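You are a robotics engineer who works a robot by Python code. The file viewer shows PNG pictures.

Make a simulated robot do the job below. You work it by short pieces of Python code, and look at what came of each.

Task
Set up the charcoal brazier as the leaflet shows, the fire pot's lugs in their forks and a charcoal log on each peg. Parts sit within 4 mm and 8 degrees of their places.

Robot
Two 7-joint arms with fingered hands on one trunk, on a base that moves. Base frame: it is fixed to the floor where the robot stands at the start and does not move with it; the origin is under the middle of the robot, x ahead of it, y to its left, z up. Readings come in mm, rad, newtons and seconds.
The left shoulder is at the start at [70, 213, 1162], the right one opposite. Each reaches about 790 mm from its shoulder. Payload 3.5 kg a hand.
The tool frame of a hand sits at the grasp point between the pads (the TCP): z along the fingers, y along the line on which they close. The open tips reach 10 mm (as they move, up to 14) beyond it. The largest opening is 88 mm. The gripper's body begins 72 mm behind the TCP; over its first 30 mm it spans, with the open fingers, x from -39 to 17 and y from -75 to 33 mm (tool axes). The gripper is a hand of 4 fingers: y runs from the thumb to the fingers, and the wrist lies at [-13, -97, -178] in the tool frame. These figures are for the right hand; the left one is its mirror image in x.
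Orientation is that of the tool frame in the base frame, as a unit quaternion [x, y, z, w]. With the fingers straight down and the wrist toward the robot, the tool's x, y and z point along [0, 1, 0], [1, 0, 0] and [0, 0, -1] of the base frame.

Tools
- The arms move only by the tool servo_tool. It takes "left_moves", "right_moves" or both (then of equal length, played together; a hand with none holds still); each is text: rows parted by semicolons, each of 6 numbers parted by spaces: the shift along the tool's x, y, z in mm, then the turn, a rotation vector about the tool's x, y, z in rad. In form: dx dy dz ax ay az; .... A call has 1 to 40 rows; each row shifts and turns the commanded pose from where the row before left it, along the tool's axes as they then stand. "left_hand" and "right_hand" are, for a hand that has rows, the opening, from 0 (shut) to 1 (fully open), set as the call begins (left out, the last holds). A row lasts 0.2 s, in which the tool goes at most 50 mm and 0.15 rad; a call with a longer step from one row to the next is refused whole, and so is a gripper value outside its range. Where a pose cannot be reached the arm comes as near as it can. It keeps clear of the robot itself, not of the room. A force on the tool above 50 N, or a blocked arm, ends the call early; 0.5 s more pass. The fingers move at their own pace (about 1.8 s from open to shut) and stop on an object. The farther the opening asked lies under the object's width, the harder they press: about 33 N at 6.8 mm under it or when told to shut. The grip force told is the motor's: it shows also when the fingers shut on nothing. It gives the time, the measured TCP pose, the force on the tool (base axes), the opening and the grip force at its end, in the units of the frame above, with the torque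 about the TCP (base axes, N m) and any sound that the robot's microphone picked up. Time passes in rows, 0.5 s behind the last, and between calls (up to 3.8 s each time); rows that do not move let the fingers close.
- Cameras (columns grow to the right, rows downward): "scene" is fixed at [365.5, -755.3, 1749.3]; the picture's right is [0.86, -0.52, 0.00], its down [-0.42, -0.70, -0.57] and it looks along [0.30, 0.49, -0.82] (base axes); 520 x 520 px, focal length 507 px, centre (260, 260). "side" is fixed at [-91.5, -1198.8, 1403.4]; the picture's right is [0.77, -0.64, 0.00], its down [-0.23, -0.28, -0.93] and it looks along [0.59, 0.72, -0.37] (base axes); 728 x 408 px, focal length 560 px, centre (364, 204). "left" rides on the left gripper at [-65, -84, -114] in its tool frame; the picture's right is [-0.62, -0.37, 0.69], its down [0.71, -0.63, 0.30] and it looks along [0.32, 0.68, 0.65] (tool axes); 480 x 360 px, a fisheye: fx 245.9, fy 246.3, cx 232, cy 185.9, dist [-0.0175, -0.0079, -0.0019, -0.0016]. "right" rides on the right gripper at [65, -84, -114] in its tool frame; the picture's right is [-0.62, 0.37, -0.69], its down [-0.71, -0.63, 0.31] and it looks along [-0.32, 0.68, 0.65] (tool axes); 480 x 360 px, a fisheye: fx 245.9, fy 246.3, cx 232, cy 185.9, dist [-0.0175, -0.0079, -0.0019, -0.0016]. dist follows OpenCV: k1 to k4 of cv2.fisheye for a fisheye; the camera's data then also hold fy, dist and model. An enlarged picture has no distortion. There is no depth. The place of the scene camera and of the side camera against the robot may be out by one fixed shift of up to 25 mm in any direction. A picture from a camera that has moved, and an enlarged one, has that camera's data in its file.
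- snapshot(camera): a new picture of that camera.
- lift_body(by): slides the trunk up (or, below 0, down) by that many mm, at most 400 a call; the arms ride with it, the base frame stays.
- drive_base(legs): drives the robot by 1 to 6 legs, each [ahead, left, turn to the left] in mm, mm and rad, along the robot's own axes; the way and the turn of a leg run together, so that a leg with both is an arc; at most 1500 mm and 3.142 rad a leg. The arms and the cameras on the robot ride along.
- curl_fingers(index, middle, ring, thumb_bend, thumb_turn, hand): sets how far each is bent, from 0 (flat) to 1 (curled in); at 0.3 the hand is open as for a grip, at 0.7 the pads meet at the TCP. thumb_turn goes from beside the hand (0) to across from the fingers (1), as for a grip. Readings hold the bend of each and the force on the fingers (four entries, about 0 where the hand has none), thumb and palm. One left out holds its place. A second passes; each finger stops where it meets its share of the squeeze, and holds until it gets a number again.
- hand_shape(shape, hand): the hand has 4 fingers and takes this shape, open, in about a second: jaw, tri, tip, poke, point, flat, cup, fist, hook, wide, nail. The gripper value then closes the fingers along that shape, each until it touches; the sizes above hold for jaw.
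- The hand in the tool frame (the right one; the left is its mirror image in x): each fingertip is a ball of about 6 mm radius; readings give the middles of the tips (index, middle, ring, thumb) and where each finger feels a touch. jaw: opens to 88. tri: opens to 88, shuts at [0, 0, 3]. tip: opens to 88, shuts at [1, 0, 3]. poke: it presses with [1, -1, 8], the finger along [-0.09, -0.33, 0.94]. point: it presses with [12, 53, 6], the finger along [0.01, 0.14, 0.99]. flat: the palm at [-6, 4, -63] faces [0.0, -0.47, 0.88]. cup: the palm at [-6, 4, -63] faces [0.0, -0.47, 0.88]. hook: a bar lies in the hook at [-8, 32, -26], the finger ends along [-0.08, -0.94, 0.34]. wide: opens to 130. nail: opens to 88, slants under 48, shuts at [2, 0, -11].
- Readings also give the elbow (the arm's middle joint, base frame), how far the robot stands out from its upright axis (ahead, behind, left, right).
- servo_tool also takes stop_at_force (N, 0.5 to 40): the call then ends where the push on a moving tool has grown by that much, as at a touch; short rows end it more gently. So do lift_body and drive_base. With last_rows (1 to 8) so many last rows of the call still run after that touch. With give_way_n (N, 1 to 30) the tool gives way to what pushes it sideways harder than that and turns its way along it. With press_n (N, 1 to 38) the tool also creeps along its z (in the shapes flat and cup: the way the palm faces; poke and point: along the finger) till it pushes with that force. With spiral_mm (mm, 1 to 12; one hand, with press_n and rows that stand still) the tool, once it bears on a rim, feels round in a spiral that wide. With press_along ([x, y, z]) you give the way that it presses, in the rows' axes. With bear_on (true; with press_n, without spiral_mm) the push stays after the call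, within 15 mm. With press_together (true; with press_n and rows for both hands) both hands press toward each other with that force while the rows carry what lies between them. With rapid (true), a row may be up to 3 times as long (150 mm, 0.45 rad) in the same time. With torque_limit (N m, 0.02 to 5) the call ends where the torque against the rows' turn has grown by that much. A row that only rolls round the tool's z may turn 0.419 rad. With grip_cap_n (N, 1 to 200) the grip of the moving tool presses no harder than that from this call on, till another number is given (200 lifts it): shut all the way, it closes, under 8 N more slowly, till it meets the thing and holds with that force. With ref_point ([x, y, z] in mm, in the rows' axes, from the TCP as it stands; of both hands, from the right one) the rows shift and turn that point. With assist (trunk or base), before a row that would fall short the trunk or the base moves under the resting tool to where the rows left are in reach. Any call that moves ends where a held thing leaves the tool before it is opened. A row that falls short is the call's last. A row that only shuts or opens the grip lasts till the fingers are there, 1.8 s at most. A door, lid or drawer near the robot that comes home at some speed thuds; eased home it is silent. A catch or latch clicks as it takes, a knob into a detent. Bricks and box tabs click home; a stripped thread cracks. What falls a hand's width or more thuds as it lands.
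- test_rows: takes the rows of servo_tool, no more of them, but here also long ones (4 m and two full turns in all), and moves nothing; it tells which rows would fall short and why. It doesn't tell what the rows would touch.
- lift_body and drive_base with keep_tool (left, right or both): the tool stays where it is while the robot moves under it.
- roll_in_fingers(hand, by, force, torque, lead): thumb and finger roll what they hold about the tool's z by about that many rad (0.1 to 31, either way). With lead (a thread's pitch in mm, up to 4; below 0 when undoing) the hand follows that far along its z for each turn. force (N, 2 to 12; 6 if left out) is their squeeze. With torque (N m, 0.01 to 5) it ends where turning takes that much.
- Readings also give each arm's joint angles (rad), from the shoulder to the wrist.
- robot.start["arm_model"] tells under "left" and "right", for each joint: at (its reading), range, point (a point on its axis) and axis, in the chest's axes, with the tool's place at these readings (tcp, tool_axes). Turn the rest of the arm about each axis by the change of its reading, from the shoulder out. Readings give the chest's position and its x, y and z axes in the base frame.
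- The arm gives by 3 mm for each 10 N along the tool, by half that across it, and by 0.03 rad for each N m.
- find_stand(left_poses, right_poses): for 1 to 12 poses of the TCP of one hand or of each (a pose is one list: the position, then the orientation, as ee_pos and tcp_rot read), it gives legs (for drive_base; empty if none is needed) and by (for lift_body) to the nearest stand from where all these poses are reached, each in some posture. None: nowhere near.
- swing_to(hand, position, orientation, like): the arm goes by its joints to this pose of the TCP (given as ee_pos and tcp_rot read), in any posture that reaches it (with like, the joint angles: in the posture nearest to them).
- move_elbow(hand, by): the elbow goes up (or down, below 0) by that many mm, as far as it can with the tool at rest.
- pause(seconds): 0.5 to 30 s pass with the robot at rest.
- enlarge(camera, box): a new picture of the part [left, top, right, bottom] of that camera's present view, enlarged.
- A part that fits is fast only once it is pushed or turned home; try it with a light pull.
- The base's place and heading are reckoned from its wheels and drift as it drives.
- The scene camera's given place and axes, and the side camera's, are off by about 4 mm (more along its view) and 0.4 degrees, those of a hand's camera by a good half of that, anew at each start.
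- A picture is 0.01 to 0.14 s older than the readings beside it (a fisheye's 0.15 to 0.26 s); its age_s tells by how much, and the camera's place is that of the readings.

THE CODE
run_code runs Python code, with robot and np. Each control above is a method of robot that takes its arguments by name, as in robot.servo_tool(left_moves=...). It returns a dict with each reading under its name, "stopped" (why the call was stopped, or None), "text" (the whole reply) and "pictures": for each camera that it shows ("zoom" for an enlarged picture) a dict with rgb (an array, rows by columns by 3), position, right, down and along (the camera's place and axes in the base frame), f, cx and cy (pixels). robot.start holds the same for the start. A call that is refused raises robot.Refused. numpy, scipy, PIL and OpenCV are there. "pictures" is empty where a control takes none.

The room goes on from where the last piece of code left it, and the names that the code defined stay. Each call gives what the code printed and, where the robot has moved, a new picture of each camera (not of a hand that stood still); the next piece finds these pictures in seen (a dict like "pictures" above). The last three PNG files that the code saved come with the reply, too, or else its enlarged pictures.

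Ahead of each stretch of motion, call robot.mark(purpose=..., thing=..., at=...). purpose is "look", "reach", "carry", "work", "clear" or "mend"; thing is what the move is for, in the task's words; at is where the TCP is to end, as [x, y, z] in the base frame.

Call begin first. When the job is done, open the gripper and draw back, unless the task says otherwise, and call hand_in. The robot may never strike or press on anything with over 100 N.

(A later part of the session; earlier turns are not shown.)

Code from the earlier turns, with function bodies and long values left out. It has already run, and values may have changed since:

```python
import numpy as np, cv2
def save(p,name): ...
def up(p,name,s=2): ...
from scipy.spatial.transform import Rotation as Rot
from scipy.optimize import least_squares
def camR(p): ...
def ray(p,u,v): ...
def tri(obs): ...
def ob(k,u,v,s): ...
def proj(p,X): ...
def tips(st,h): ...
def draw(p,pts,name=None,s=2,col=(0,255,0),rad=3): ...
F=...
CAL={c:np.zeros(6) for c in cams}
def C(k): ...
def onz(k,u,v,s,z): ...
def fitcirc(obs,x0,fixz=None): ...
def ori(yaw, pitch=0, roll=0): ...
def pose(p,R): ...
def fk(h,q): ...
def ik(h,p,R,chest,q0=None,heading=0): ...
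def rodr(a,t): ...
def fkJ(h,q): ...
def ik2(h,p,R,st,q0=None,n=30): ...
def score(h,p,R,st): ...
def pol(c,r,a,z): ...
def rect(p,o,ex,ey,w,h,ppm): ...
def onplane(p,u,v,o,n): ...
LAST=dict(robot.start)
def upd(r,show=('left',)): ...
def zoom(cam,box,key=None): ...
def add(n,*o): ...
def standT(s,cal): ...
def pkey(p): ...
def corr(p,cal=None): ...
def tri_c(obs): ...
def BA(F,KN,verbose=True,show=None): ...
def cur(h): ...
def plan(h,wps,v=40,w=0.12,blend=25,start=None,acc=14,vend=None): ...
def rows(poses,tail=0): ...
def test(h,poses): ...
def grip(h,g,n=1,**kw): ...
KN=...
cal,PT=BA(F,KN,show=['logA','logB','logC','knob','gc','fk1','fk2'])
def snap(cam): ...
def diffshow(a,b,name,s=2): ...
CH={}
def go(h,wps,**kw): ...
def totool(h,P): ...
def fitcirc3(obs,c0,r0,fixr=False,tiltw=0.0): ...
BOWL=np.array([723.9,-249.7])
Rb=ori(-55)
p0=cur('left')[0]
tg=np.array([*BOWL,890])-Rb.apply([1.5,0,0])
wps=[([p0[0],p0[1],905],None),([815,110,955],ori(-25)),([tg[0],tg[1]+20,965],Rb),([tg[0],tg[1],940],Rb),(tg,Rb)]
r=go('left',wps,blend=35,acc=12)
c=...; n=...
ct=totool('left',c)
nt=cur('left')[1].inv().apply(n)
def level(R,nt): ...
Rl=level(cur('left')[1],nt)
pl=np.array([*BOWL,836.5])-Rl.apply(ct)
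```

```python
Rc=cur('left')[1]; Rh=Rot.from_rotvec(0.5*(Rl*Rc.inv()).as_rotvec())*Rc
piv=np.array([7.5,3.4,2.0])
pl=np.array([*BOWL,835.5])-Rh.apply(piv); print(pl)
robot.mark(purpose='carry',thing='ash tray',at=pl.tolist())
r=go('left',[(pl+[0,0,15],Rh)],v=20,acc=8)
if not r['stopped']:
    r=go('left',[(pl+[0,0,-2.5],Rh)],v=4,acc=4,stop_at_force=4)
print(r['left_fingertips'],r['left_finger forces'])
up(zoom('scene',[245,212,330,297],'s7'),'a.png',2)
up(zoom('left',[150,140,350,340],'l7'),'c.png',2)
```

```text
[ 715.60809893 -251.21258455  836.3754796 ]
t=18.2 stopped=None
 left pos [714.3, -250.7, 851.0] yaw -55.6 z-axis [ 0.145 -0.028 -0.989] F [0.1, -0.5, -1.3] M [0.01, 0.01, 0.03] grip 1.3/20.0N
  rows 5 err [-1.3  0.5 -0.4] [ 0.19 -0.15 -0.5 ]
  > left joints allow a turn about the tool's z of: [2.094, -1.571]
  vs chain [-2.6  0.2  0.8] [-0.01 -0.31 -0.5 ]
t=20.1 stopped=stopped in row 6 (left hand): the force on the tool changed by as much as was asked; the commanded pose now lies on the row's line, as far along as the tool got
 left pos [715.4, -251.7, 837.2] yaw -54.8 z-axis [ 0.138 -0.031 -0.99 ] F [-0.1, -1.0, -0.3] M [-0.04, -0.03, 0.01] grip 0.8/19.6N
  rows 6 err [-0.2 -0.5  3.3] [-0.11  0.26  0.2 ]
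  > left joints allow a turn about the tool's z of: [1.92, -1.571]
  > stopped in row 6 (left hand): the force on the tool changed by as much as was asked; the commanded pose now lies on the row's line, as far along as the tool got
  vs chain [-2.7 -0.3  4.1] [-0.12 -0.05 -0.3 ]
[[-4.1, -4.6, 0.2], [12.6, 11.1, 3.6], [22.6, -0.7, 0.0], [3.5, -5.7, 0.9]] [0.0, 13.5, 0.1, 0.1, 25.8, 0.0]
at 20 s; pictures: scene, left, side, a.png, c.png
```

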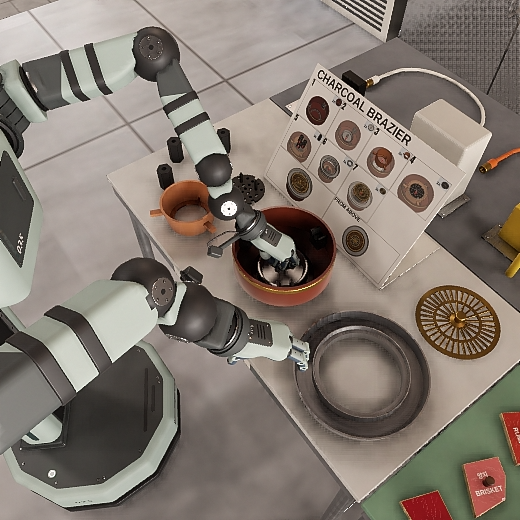

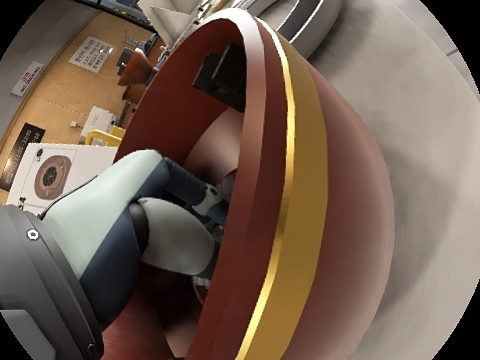

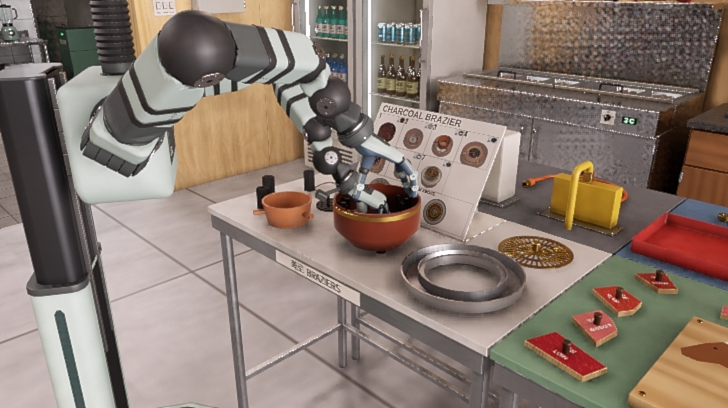

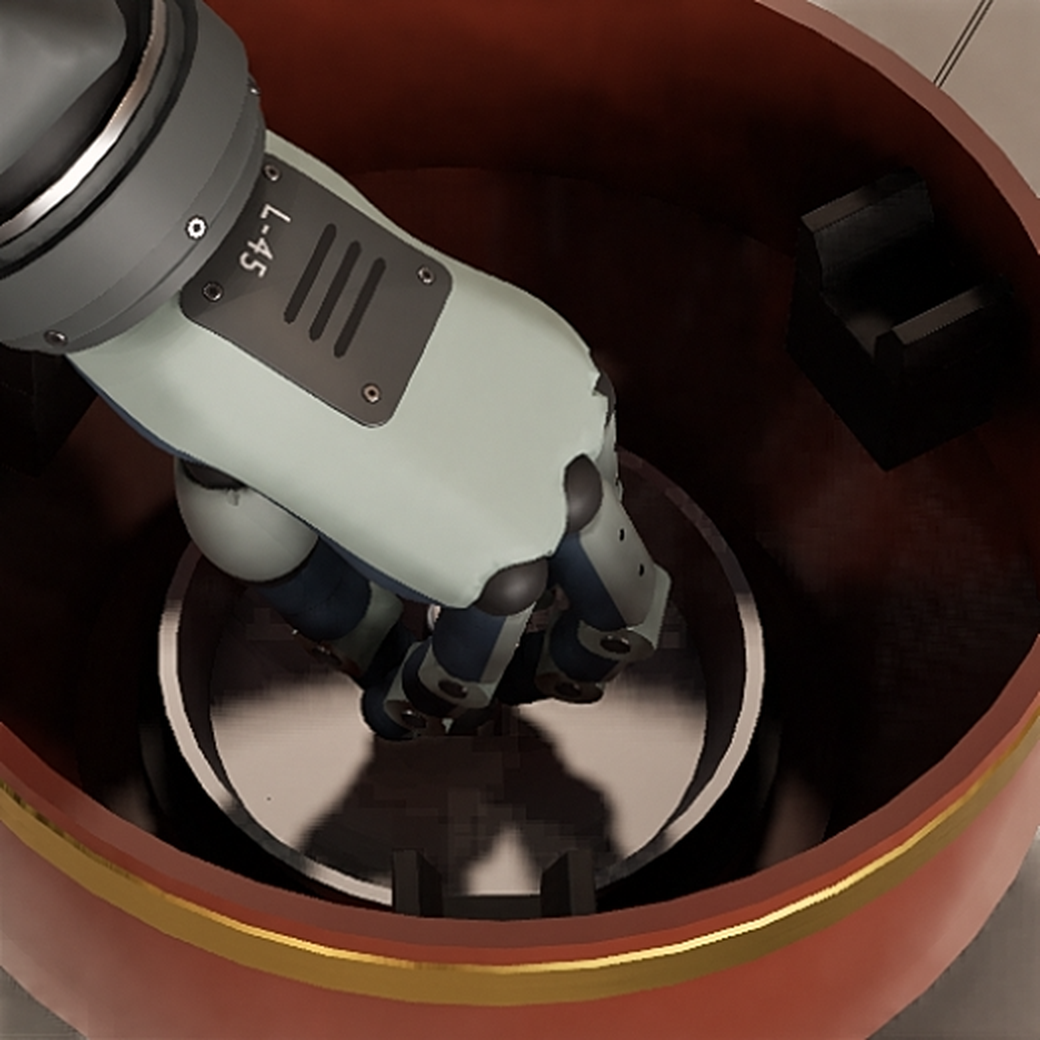

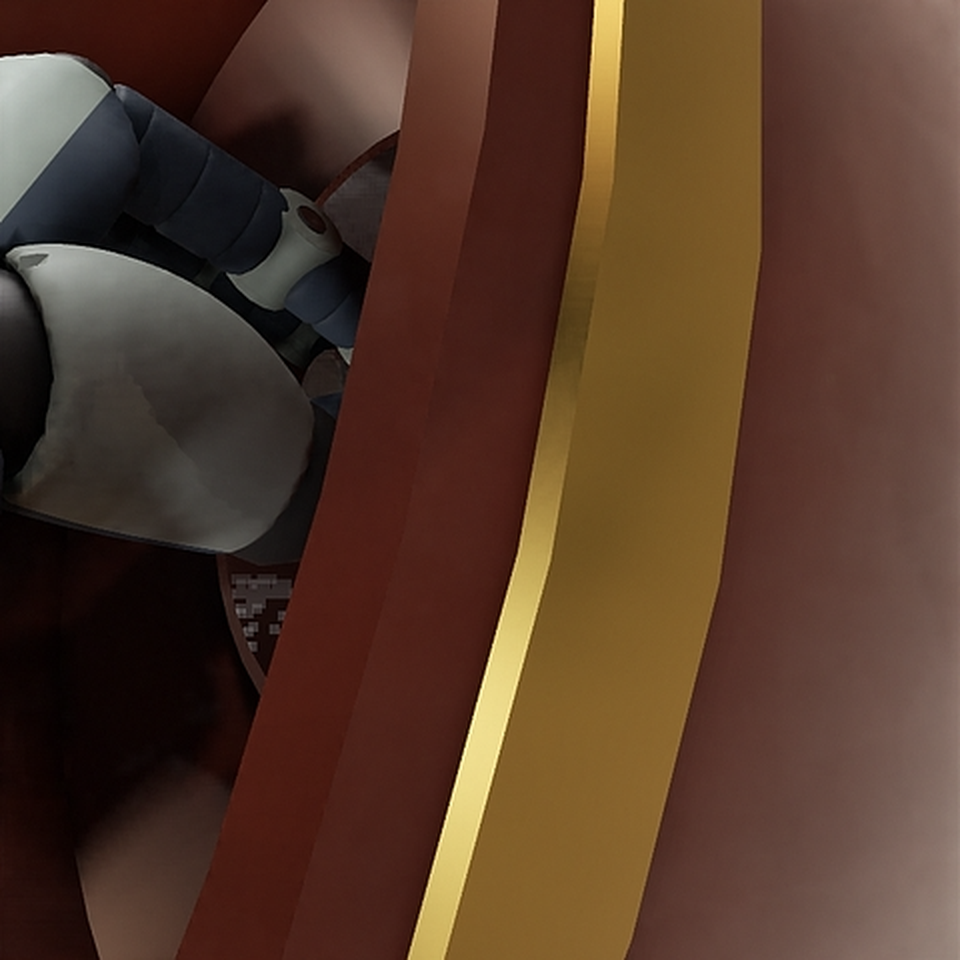

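```python
c,n,_=fitcirc3([('s7',2,[(158,660),(766,660),(300,878),(680,840),(690,500),(190,545)]),('l7',2,[(398,131),(320,198),(218,560),(258,690)])],[724,-250,837],53.3,fixr=True)
c,n,_=fitcirc3([('s_pot',2,[(485,179),(115,470),(811,420),(170,320)]),('d_parts',2,[(255,483),(840,452),(570,362),(520,562)]),('l_parts',3,[(900,481),(597,700),(1119,620),(820,843)]),('l1_grate',2,[(700,371),(467,590),(520,440),(560,840)])],[630,3,860],65,tiltw=200)
POT=c[:2]
for k in ('lug1','lug2','lug3'):
    m=(PT[k+'a']+PT[k+'b'])/2; print(k,np.degrees(np.arctan2(*(m[:2]-POT)[::-1])).round(1),np.linalg.norm(m[:2]-POT).round(1))
for k in ('fk1','fk2'):
    m=(PT[k]+PT[k+'b'])/2; print(k,np.degrees(np.arctan2(*(m[:2]-BOWL)[::-1])).round(1),np.linalg.norm(m[:2]-BOWL).round(1))
ST=(192.3,-42,1162,-25.3)
for h,angs in (('left',(90,100,110,120,130)),('right',(240,250,260,270,280,295,305))):
    for a in angs:
        o=[]
        for cc,aa,z in ((POT,a,848),(POT,a,960),(BOWL,a-40.5,985),(BOWL,a-40.5,903)):
            q,e,mg,P=ik2(h,pol(cc,61,aa,z),ori(aa-180,7),ST,n=40); o.append((round(e,1),round(mg,2)))
        print(h,a,[(float(x),float(y)) for x,y in o],q.round(2))
```

```text
circle c [ 724.5 -248.6  838.4] r 53.2 tilt deg [-1.4 -0.1] maxres 0.3
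circle c [629.6   3.  860.3] r 65.3 tilt deg [0.3 0.3] maxres 1.2
lug1 40.5 91.3
lug2 -79.8 90.7
lug3 159.7 90.8
fk1 119.0 76.2
fk2 -0.4 100.4
left 90 [(0.0, 0.41), (0.0, 0.29), (0.0, 0.34), (0.0, 0.25)] [ 1.68  0.24  0.69  0.75 -0.03 -1.25 -1.85]
left 100 [(0.0, 0.3), (0.0, 0.16), (0.0, 0.6), (0.0, 0.54)] [ 1.78  0.36  0.73  1.04  0.07 -0.99 -1.81]
left 110 [(0.0, 0.19), (0.0, 0.03), (0.0, 0.81), (0.0, 0.76)] [ 1.83  0.47  0.79  1.26  0.15 -0.75 -1.75]
left 120 [(0.0, 0.08), (36.5, 0.0), (0.0, 0.95), (0.0, 0.95)] [ 1.86  0.56  0.83  1.45  0.2  -0.52 -1.66]
left 130 [(2.1, 0.0), (85.6, 0.0), (0.0, 0.86), (0.0, 0.9)] [ 1.88  0.62  0.85  1.61  0.24 -0.29 -1.53]
right 240 [(0.0, 0.42), (0.0, 0.48), (0.0, 0.69), (0.0, 0.73)] [ 1.9   0.39  0.9   1.78  0.34  0.22 -1.02]
right 250 [(0.0, 0.4), (0.0, 0.46), (0.0, 0.78), (0.0, 0.82)] [ 1.89  0.42  0.88  1.69  0.26  0.03 -1.21]
right 260 [(0.0, 0.35), (0.0, 0.42), (0.0, 0.85), (0.0, 0.81)] [ 1.87  0.41  0.86  1.57  0.2  -0.19 -1.37]
right 270 [(0.0, 0.27), (0.0, 0.34), (0.0, 0.81), (0.0, 0.78)] [ 1.84  0.37  0.84  1.42  0.15 -0.42 -1.5 ]
right 280 [(0.0, 0.16), (0.0, 0.24), (0.0, 0.74), (0.0, 0.71)] [ 1.81  0.31  0.8   1.24  0.1  -0.65 -1.6 ]
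right 295 [(32.9, 0.0), (0.0, 0.04), (0.0, 0.44), (0.0, 0.36)] [ 1.71  0.15  0.74  0.86 -0.02 -1.04 -1.7 ]
right 305 [(84.7, -0.47), (81.3, -0.15), (0.0, 0.06), (0.0, -0.12)] [ 1.54 -0.02  0.73  0.38 -0.04 -1.4  -1.79]
at 20 s; pictures: none, as the robot has not moved
```

```python
HS=np.array([[0,-19,3,8],[0,-28,-14,9],[-2,-32,-42,10],[0,-25,-65,14],[-5,18,3,7],[9,18,3,7],[23,18,0,7],[-7,28,-28,8],[10,34,-28,8],[28,28,-28,8],[-8,23,-67,10],[12,24,-70,11],[30,20,-67,10],[13,0,-78,22],[13,-36,-98,32],[13,-64,-134,36],[13,-97,-178,45],[-70,-92,-124,18],[-40,-70,-112,9]],float)
def spheres(h,p,R):
    S=HS.copy()
    if h=='right': S[:,0]*=-1
    return R.apply(S[:,:3])+p,S[:,3]
def gap(a,b):
    A,ra=spheres('left',*a); B,rb=spheres('right',*b)
    return (np.linalg.norm(A[:,None]-B[None],axis=2)-ra[:,None]-rb[None]).min()
def pad(ps,lead,n): 
    ps=[ps[0]]*lead+ps; return ps+[ps[-1]]*(n+1-len(ps))
def both(L,Rr,lh=None,rh=None,dry=False,tail=0,**kw):
    a=dict(left_moves=rows(L,tail),right_moves=rows(Rr,tail))
    if dry:
        print(len(L)-1,'rows; gaps',[round(gap(x,y)) for x,y in zip(L,Rr)]); print(robot.test_rows(**a)['text'][:900]); return
    if lh is not None: a['left_hand']=lh
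    if rh is not None: a['right_hand']=rh
    r=upd(robot.servo_tool(**a,**kw),('left','right')); CH.clear()
    for h,ps in (('left',L),('right',Rr)):
        print('  ',h,'err',(cur(h)[0]-ps[-1][0]).round(1),np.degrees((cur(h)[1]*ps[-1][1].inv()).as_rotvec()).round(2),'tips',r[h+'_fingertips'],r[h+'_finger forces'])
    for l in r['text'].split('\n'):
        if not any(l.startswith(x) for x in ('left','right','clock','trunk','robot x','stands out','chest','at ')): print('  >',l)
    return r
aL,aR=100,260
RL=ori(aL-180,7); RR=ori(aR-180,7)
hL=pol(POT,62,aL,890); hR=pol(POT,62,aR,890)
p0=cur('left')[0]
L=plan('left',[([p0[0],p0[1],880],None),([p0[0]-5,p0[1]+5,955],ori(-62,7)),([hL[0]+20,hL[1]-20,950],RL),([hL[0],hL[1],920],RL),(hL,RL)],blend=30)
Rr=plan('right',[([560,-250,1000],ori(45,7)),([hR[0],hR[1]-25,950],RR),([hR[0],hR[1],920],RR),(hR,RR)],blend=50)
print(len(L),len(Rr))
n=max(len(L)+3,len(Rr)+3)
L2=pad(L,3,n); R2=pad(Rr,n+1-len(Rr),n)
both(L2,R2,dry=True)
```

```text
17 22
25 rows; gaps [256, 256, 256, 256, 253, 240, 218, 203, 216, 220, 225, 231, 239, 248, 257, 263, 253, 228, 196, 163, 129, 94, 69, 55, 51, 50]
every row is in reach
left fingertips at the last pose, as now bent (base frame): [[615.0, 68.0, 888.0], [633.0, 55.0, 886.0], [642.0, 69.0, 889.0], [621.0, 70.0, 887.0]]
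right fingertips at the last pose, as now bent (base frame): [[621.0, -8.0, 895.0], [635.0, -9.0, 894.0], [649.0, -12.0, 897.0], [609.0, -105.0, 884.0]]
at 20 s; pictures: scene, side
```

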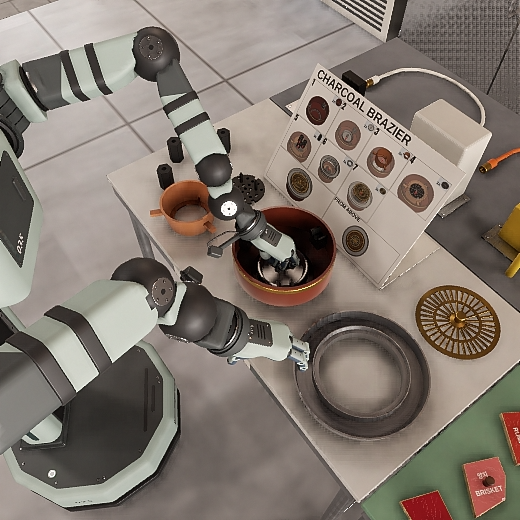

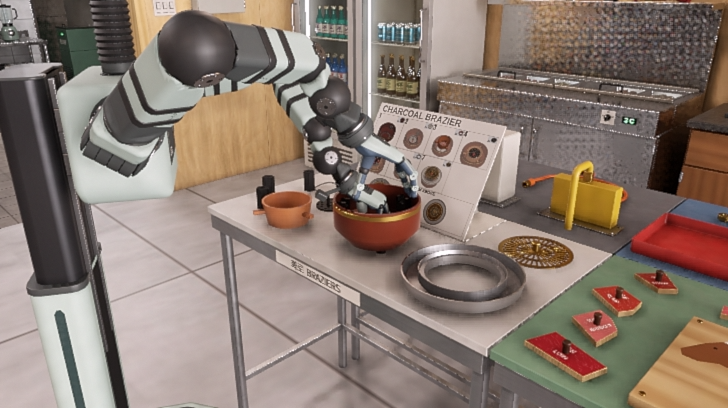

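```python
def release(h,g,wps,lead=1,**kw):
    ps=plan(h,wps,**kw); ps=[ps[0]]*lead+ps
    r=upd(robot.servo_tool(**{h+'_moves':rows(ps),h+'_hand':g}),(h,)); CH.pop(h,None)
    print('  rows',len(ps)-1,'err',(cur(h)[0]-ps[-1][0]).round(1),r[h+'_fingertips'])
    for l in r['text'].split('\n'):
        if not any(l.startswith(x) for x in ('left','right','clock','trunk','robot x','stands out','chest','at ')): print('  >',l)
    return r
p0=cur('left')[0]
robot.mark(purpose='clear',thing='ash tray',at=[float(p0[0]-10),float(p0[1]+30),955])
r=release('left',0.33,[([p0[0],p0[1],900],None),([p0[0]-10,p0[1]+30,955],ori(-62,7))],lead=2,blend=30)
up(zoom('scene',[245,212,330,297],'s8'),'a.png',2)
up(zoom('left',[180,90,420,330],'l8'),'c.png',2)
```

```text
t=23.7 stopped=None
 left pos [707.0, -220.3, 953.7] yaw -62.2 z-axis [ 0.056 -0.11  -0.992] F [0.5, 0.1, 0.1] M [-0.01, -0.01, 0.02] grip 29.3/0.1N
  rows 9 err [ 1.6  1.4 -1.3] [[-4.9, 21.3, 3.4], [8.7, 19.8, 3.4], [23.9, 20.7, -0.6], [-0.3, -21.3, 1.5]]
at 24 s; pictures: scene, left, side, a.png, c.png
```

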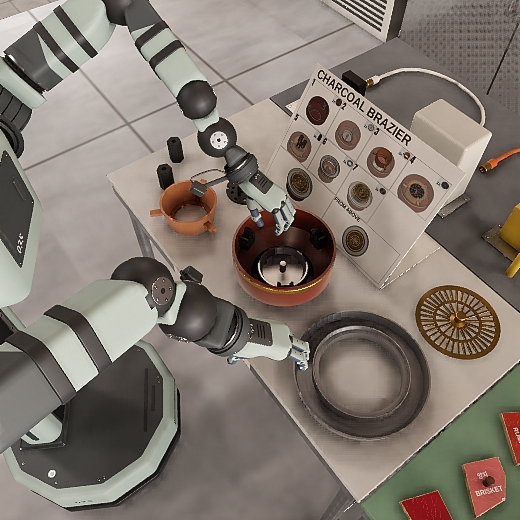

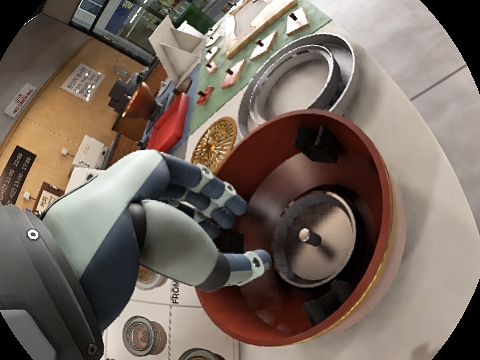

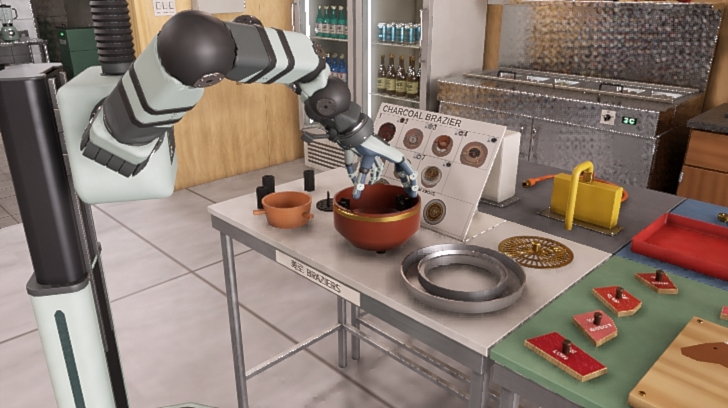

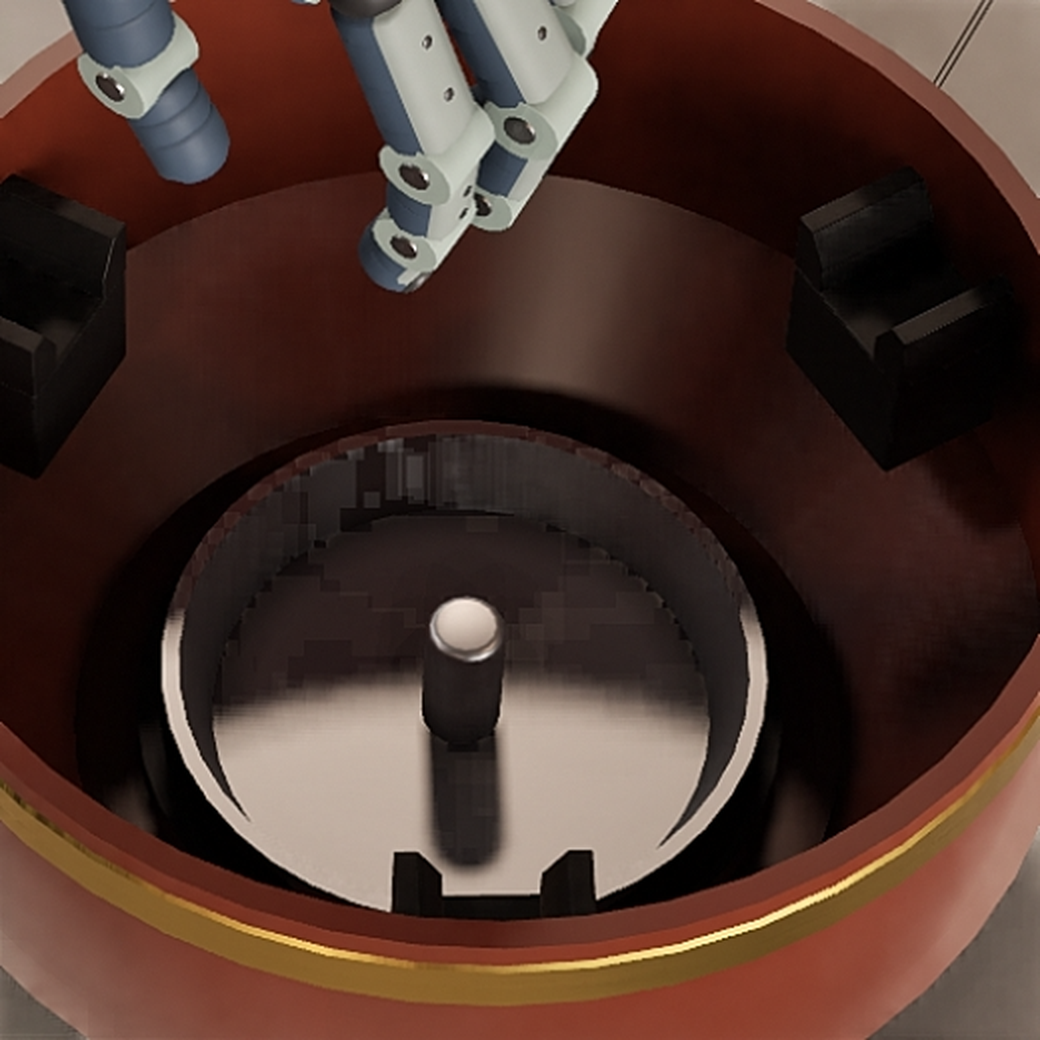

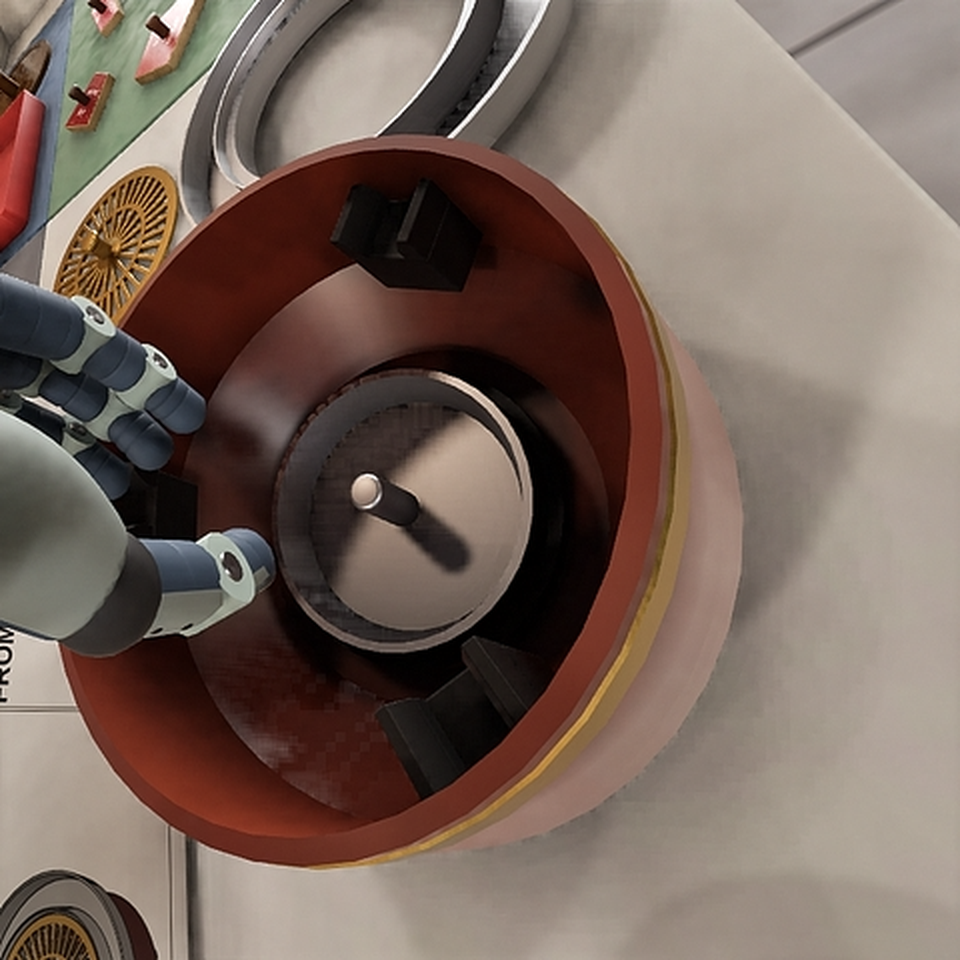

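```python
print(tri_c([('s8',466,625,2),('l8',366,490,2)]))
for n,o in {'fk3a':[('s8',393,853,2),('l8',398,253,2),('s_bowl',453,750,2)],'fk3b':[('s8',593,850,2),('l8',331,238,2),('l1_bowl',476,372,2)],'fk1':[('s8',126,224,2),('l8',376,712,2)],'fk1b':[('s8',33,355,2),('l8',478,635,2)]}.items():
    P,e=tri_c(o); print(n,P.round(1),np.round(e,1),np.degrees(np.arctan2(*(P[:2]-BOWL)[::-1])).round(1))
print(fitcirc([('l8',2,[(420,150),(630,420),(300,838),(75,660),(540,720),(250,190)]),('s_bowl',2,[(510,106),(83,450),(943,450),(520,798)])],[700,-200,900,110]))
L=plan('left',[([hL[0]+20,hL[1]-20,950],RL),([hL[0],hL[1],920],RL),(hL,RL)],blend=30)
Rr=plan('right',[([560,-250,1000],ori(45,7)),([hR[0],hR[1]-25,950],RR),([hR[0],hR[1],920],RR),(hR,RR)],blend=50,w=0.14)
n=len(Rr)-1
L=plan('left',[([hL[0]+20,hL[1]-20,950],RL),([hL[0],hL[1],920],RL),(hL,RL)],blend=30,v=28)
n=max(len(L),len(Rr))-1
L2=pad(L,0,n); R2=pad(Rr,0,n)
both(L2,R2,dry=True)
robot.mark(purpose='reach',thing='fire pot',at=pol(POT,62,aL,848).tolist())
r=both(L2,R2,lh=0.33,rh=0.33)
```

```text
(array([ 723.34196246, -250.6309369 ,  850.84968095]), [0.5785923914284105, 0.5785923914282727])
fk3a [ 673.1 -305.7  895.7] [1.3 2.1 0.8] -132.2
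fk3b [ 698.  -323.2  897.7] [0.7 1.4 1.5] -109.4
fk1 [ 699.7 -176.9  899. ] [0.5 0.5] 108.4
fk1b [ 672.2 -192.1  898.4] [0.3 0.3] 131.9
(array([ 723. , -250.5,  915.4,   99.4]), np.float64(2.3))
19 rows; gaps [233, 237, 249, 263, 264, 257, 251, 246, 241, 236, 230, 218, 195, 163, 129, 95, 69, 55, 51, 50]
every row is in reach
left fingertips at the last pose, as now bent (base frame): [[616.0, 41.0, 890.0], [629.0, 44.0, 890.0], [643.0, 46.0, 893.0], [613.0, 83.0, 886.0]]
right fingertips at the last pose, as now bent (base frame): [[621.0, -8.0, 896.0], [635.0, -9.0, 895.0], [649.0, -12.0, 898.0], [609.0, -105.0, 884.0]]
t=28.5 stopped=None
 left pos [617.0, 61.5, 890.8] yaw -79.4 z-axis [ 0.017 -0.117 -0.993] F [-0.1, 2.0, 0.1] M [0.0, -0.02, 0.01] grip 29.3/0.1N
 right pos [617.9, -57.4, 892.0] yaw 80.2 z-axis [ 0.015  0.123 -0.992] F [-0.6, -0.2, 0.2] M [-0.02, 0.06, -0.01] grip 26.3/0.1N
   left err [-1.8 -2.6  0.8] [0.18 0.32 0.56] tips [[-4.9, 21.3, 3.4], [8.7, 19.8, 3.4], [23.9, 20.7, -0.6], [-0.3, -21.3, 1.5]] [0.0, 0.0, 0.0, 0.0, 0.0, 0.0]
   right err [-0.9  0.7  2. ] [0.17 0.35 0.25] tips [[5.1, 20.5, 2.9], [-9.6, 20.7, 3.2], [-22.5, 20.8, 0.1], [-0.7, -21.1, 3.4]] [0.0, 0.1, 0.0, 0.0, 0.1, 0.1]
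at 29 s; pictures: scene, right, left, side
```

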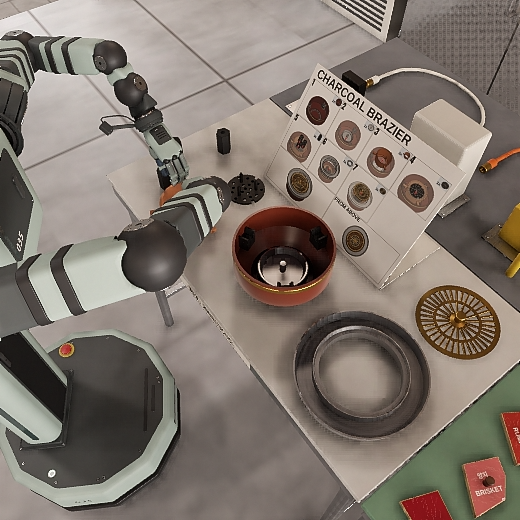

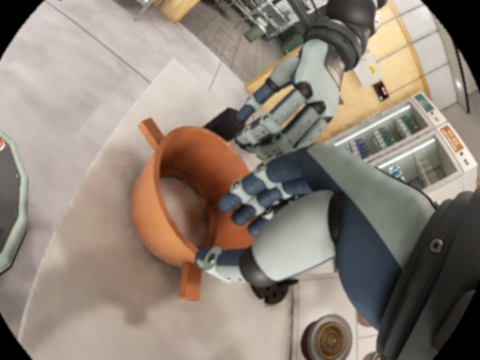

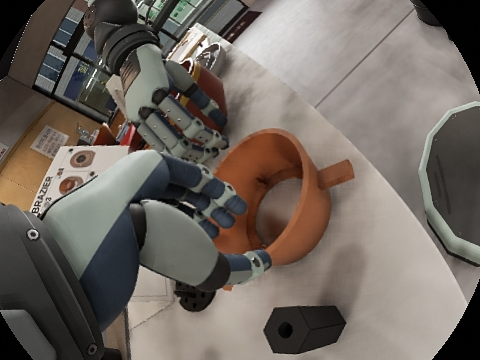

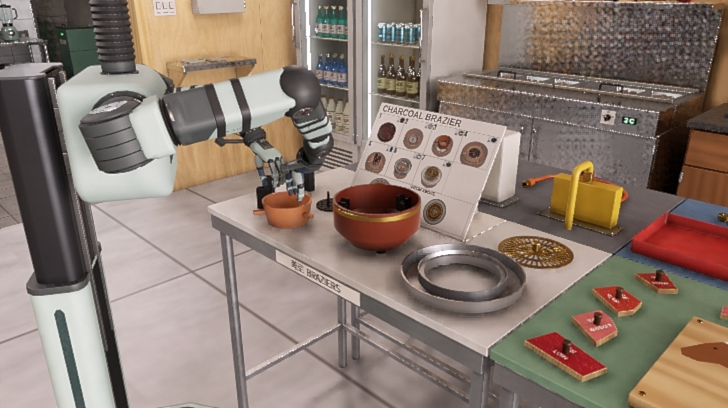

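```python
def circ(c,r,z,n=48): return np.array([pol(c,r,a,z) for a in np.arange(n)*360/n])
def lugs(c,a0,z): return np.array([pol(c,91,a0+120*k,z)+s*6.5*np.array([-np.sin(np.radians(a0+120*k)),np.cos(np.radians(a0+120*k)),0]) for k in range(3) for s in(-1,1)])
M=np.r_[circ(POT,65.3,860),lugs(POT,40.2,839),[PT['logA']]]
draw(corr(zoom('left',[190,120,370,350],'l9')),M,'a.png')
draw(corr(zoom('right',[120,110,280,310],'r9')),M,'b.png')
draw(corr(zoom('side',[245,160,325,232],'d9')),M,'c.png')
```

```text
at 29 s; pictures: a.png, b.png, c.png
```

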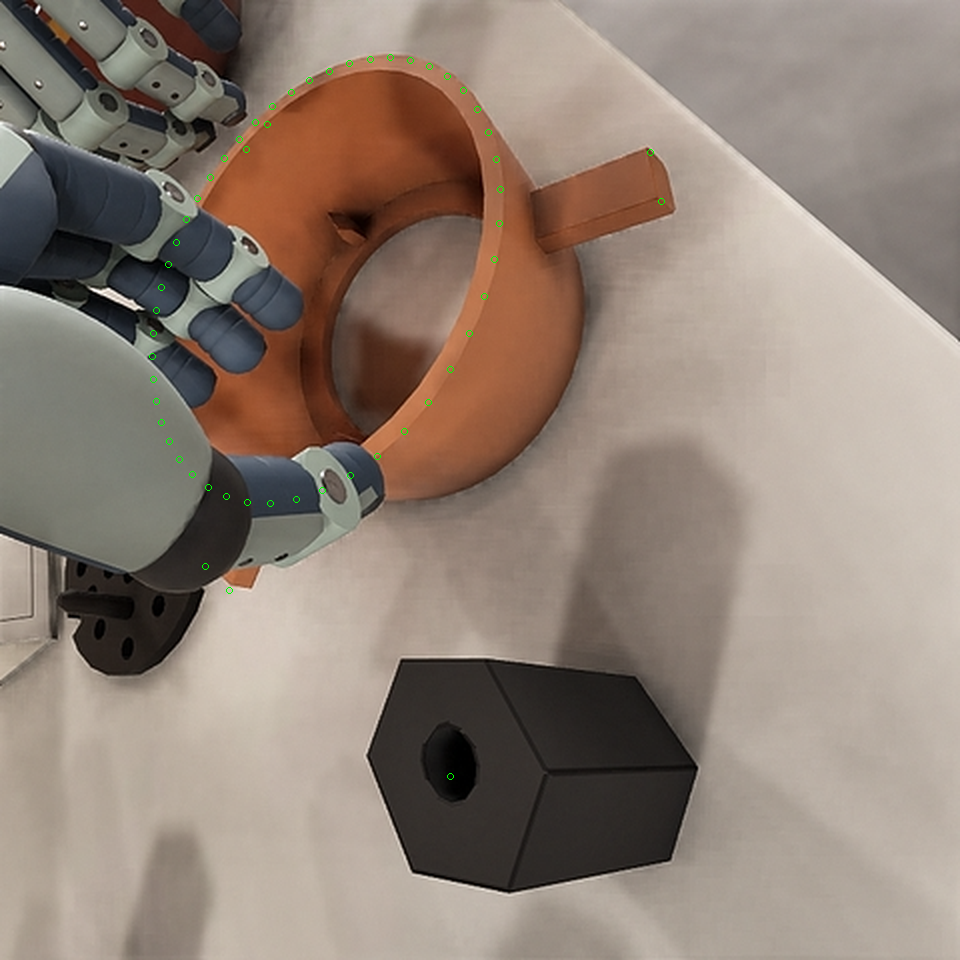

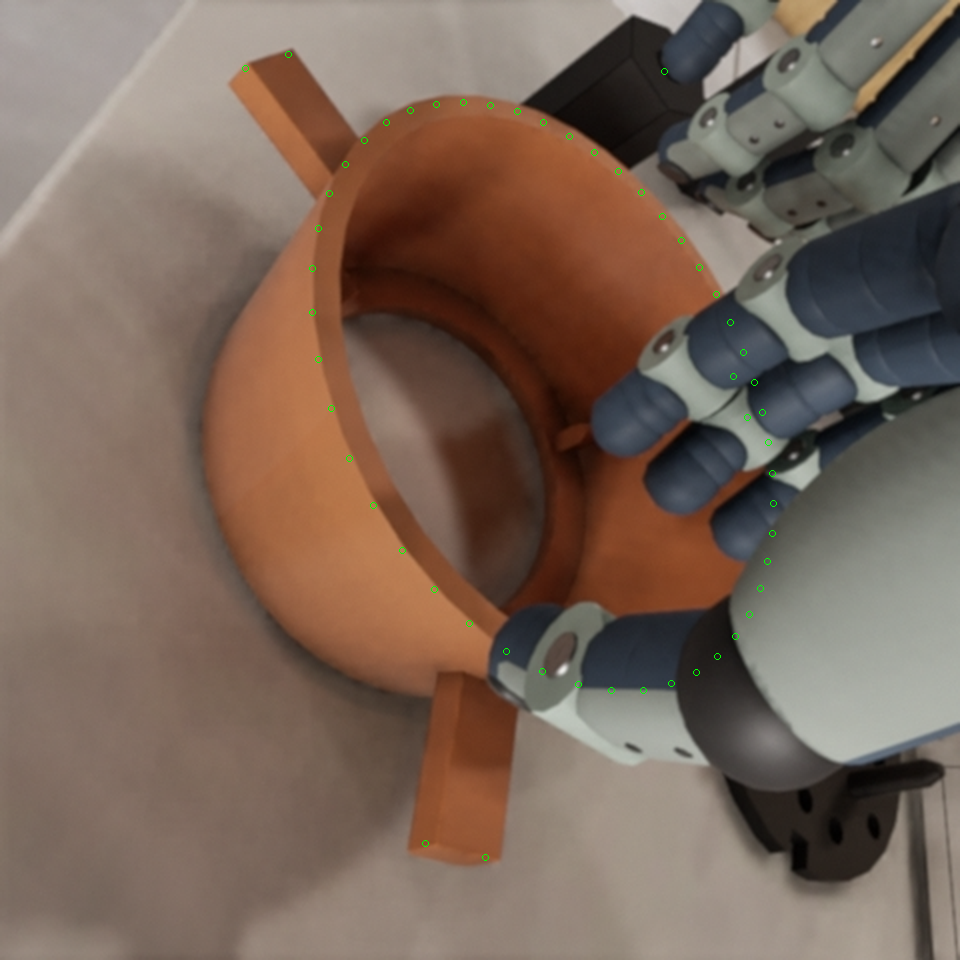

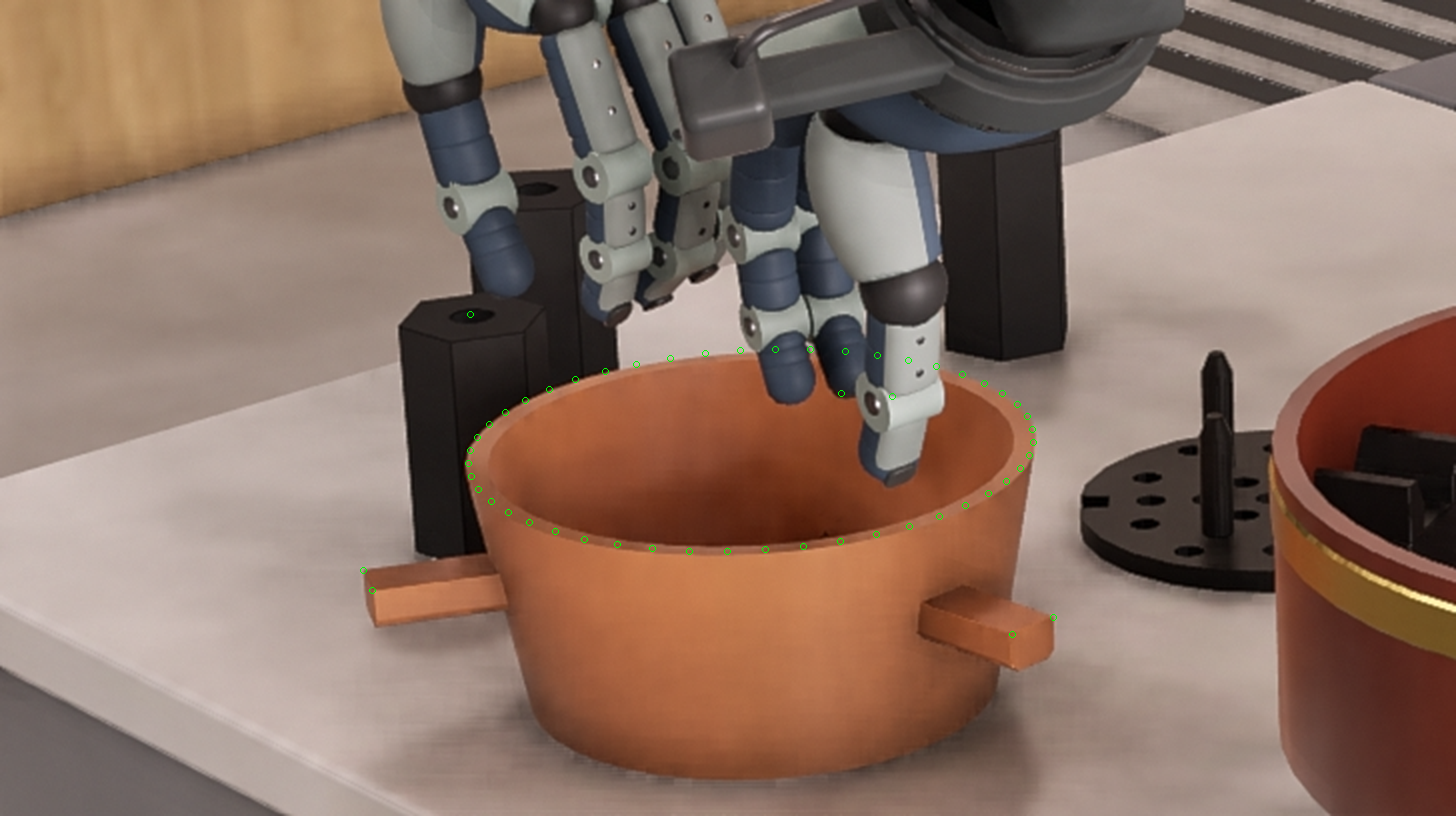

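```python
add('logA','l9',450,761,2); add('lug3a','l9',661,197,2); add('lug3b','l9',648,148,2); add('lug3a','r9',292,49,2); add('lug3b','r9',244,66,2); add('logA','d9',472,316,2)
add('knobB','s8',466,625,2); add('knobB','l8',366,490,2); add('fk1','l8',376,712,2); add('fk1b','l8',478,635,2)
T9=np.r_[tips(LAST,'left'),tips(LAST,'right')]
KN+=[(T9[4],'r9',626,422,2,1),(T9[5],'r9',679,481,2,1),(T9[0],'l9',274,301,2,1),(T9[1],'l9',238,346,2,1),(T9[3],'d9',505,268,2,1),(T9[4],'d9',787,378,2,1),(T9[3],'r9',685,58,2,1),(T9[7],'l9',219,28,2,1)]
cal,PT=BA(F,KN,show=['logA','logB','logC','gc','fk1','fk1b','fk2','fk2b','knobB']); CAL.update(cal)
c,n,_=fitcirc3([('s_pot',2,[(485,179),(115,470),(811,420),(170,320)]),('d_parts',2,[(255,483),(840,452),(570,362),(520,562)]),('l1_grate',2,[(700,371),(467,590),(520,440),(560,840)]),('l9',2,[(390,53),(502,190),(440,385),(255,118)]),('r9',2,[(465,95),(312,290),(400,550),(660,205)])],[630,3,860],65,tiltw=200)
POT=c[:2]
gL=pol(POT,60.7,aL,849); gR=pol(POT,60.7,aR,849)
L=plan('left',[([gL[0],gL[1],872],RL),(gL,RL)],v=15,acc=8,blend=10); Rr=plan('right',[([gR[0],gR[1],872],RR),(gR,RR)],v=15,acc=8,blend=10)
n=max(len(L),len(Rr))-1
r=both(pad(L,0,n),pad(Rr,0,n))
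M=np.r_[circ(POT,65.3,860),lugs(POT,40.2,839)]
draw(corr(zoom('left',[180,100,370,330],'l10')),M,'a.png',1.5)
draw(corr(zoom('right',[110,90,290,320],'r10')),M,'b.png',1.5)
```

```text
res knob l_parts [-1.2 -0.6]
res lfBL l_parts [ 1.5 -0.3]
res peg1 l_parts [-1.  -0.7]
res gc l_parts [-1.  -0.2]
res lug1b l_parts [1.2 0.4]
res lug2b l_parts [1.3 0.5]
res lug3a l_parts [-0.2 -1.4]
res lfBL r_parts [-0.6  1.2]
res lug2a r_parts [ 1.1 -1.3]
res lfBR leaf [0.5 2.5]
res fk1b d_bowl [-1.  0.]
res gknob l1_bowl [-1.6  2.3]
res known s_rh [-0.8  1.2]
res known d_h [-0. -1.]
res known d_h [-0.3  1.1]
res known d_h [1.9 0.5]
res known s1_rh [ 1.4 -1. ]
res known l2_tray [-0.3  1.1]
res known d9 [ 1.  -0.1]
scene [ 0.0075 -0.0018 -0.0025  0.5469 -2.9317  0.8331]
side [ 0.0011 -0.0004 -0.0012 -0.5789  2.4188 -5.9373]
left [ 0.0026  0.0002  0.0034  1.4004 -1.6383  0.5846]
right [-0.0013 -0.0005  0.     -2.1602  0.3858  2.5092]
shift [-2.3343 11.5385 -9.9368]
{0: array([ 1.80214975, -0.04185347, -0.00221249])}
('left', np.float64(441.8), np.float64(136.9), np.float64(1275.5)) [-0.0009  0.      0.0005  0.0368 -0.1584 -0.1528]
('left', np.float64(535.4), np.float64(146.3), np.float64(995.3)) [ 0.0004  0.     -0.0007 -0.0757  0.2423 -0.072 ]
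('left', np.float64(604.6), np.float64(-164.5), np.float64(1057.3)) [ 0.0003  0.0009 -0.0002 -0.3152  0.1615  0.0888]
('left', np.float64(645.1), np.float64(-104.5), np.float64(1275.5)) [ 0.0004 -0.0003  0.0011  0.0524 -0.79    0.061 ]
('left', np.float64(834.3), np.float64(109.0), np.float64(999.9)) [ 0.0002 -0.0004  0.      0.4145  0.0895  0.075 ]
('right', np.float64(418.5), np.float64(-187.8), np.float64(1154.6)) [-0.002  -0.0011 -0.0006  0.1813 -0.1661 -0.0266]
('right', np.float64(487.3), np.float64(-389.8), np.float64(1155.8)) [ 0.0006  0.0005  0.0007 -0.1105  0.1027  0.0156]
('right', np.float64(538.6), np.float64(-142.3), np.float64(995.1)) [ 0.0003  0.0003 -0.     -0.1338  0.0738  0.0366]
logA [625.1 124.6 860. ] [0.4 0.4 0.5]
logB [687.6 198.8 860.1] [0.6 0.7 0.7]
logC [808.8 162.9 860. ] [0.4 0.5 0.6]
gc [783.7   9.8 806.1] [0.5 0.6 0.8]
fk1 [ 699.8 -176.5  898. ] [0.5 0.5 0.6]
fk1b [ 672.4 -191.5  899.5] [0.6 0.5 0.6]
fk2 [ 823.4 -265.6  897.4] [0.8 0.7 0.8]
fk2b [ 824.1 -236.6  897. ] [0.9 0.8 0.8]
knobB [ 723.8 -250.5  850.3] [0.6 0.5 0.9]
circle c [628.7   2.3 860.8] r 65.5 tilt deg [0.3 0.3] maxres 1.8
t=30.2 stopped=None
 left pos [618.5, 62.2, 848.2] yaw -80.0 z-axis [ 0.023 -0.122 -0.992] F [0.1, -0.1, 0.0] M [-0.02, 0.01, 0.02] grip 29.3/0.0N
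 right pos [618.6, -57.5, 848.4] yaw 79.6 z-axis [ 0.021  0.12  -0.993] F [0.2, -0.4, 1.0] M [0.0, 0.02, -0.02] grip 26.3/0.1N
   left err [ 0.4  0.1 -0.8] [-0.13 -0.09  0.01] tips [[-4.9, 21.3, 3.4], [8.7, 19.8, 3.4], [23.9, 20.7, -0.6], [-0.3, -21.3, 1.5]] [0.1, 0.0, 0.0, 0.0, 0.0, 0.0]
   right err [ 0.5 -0.1 -0.6] [ 0.03  0.06 -0.34] tips [[5.1, 20.5, 2.9], [-9.6, 20.7, 3.2], [-22.5, 20.8, 0.1], [-0.7, -21.1, 3.4]] [0.0, 0.1, 0.0, 0.0, 0.0, 0.0]
at 30 s; pictures: scene, right, left, side, a.png, b.png
```

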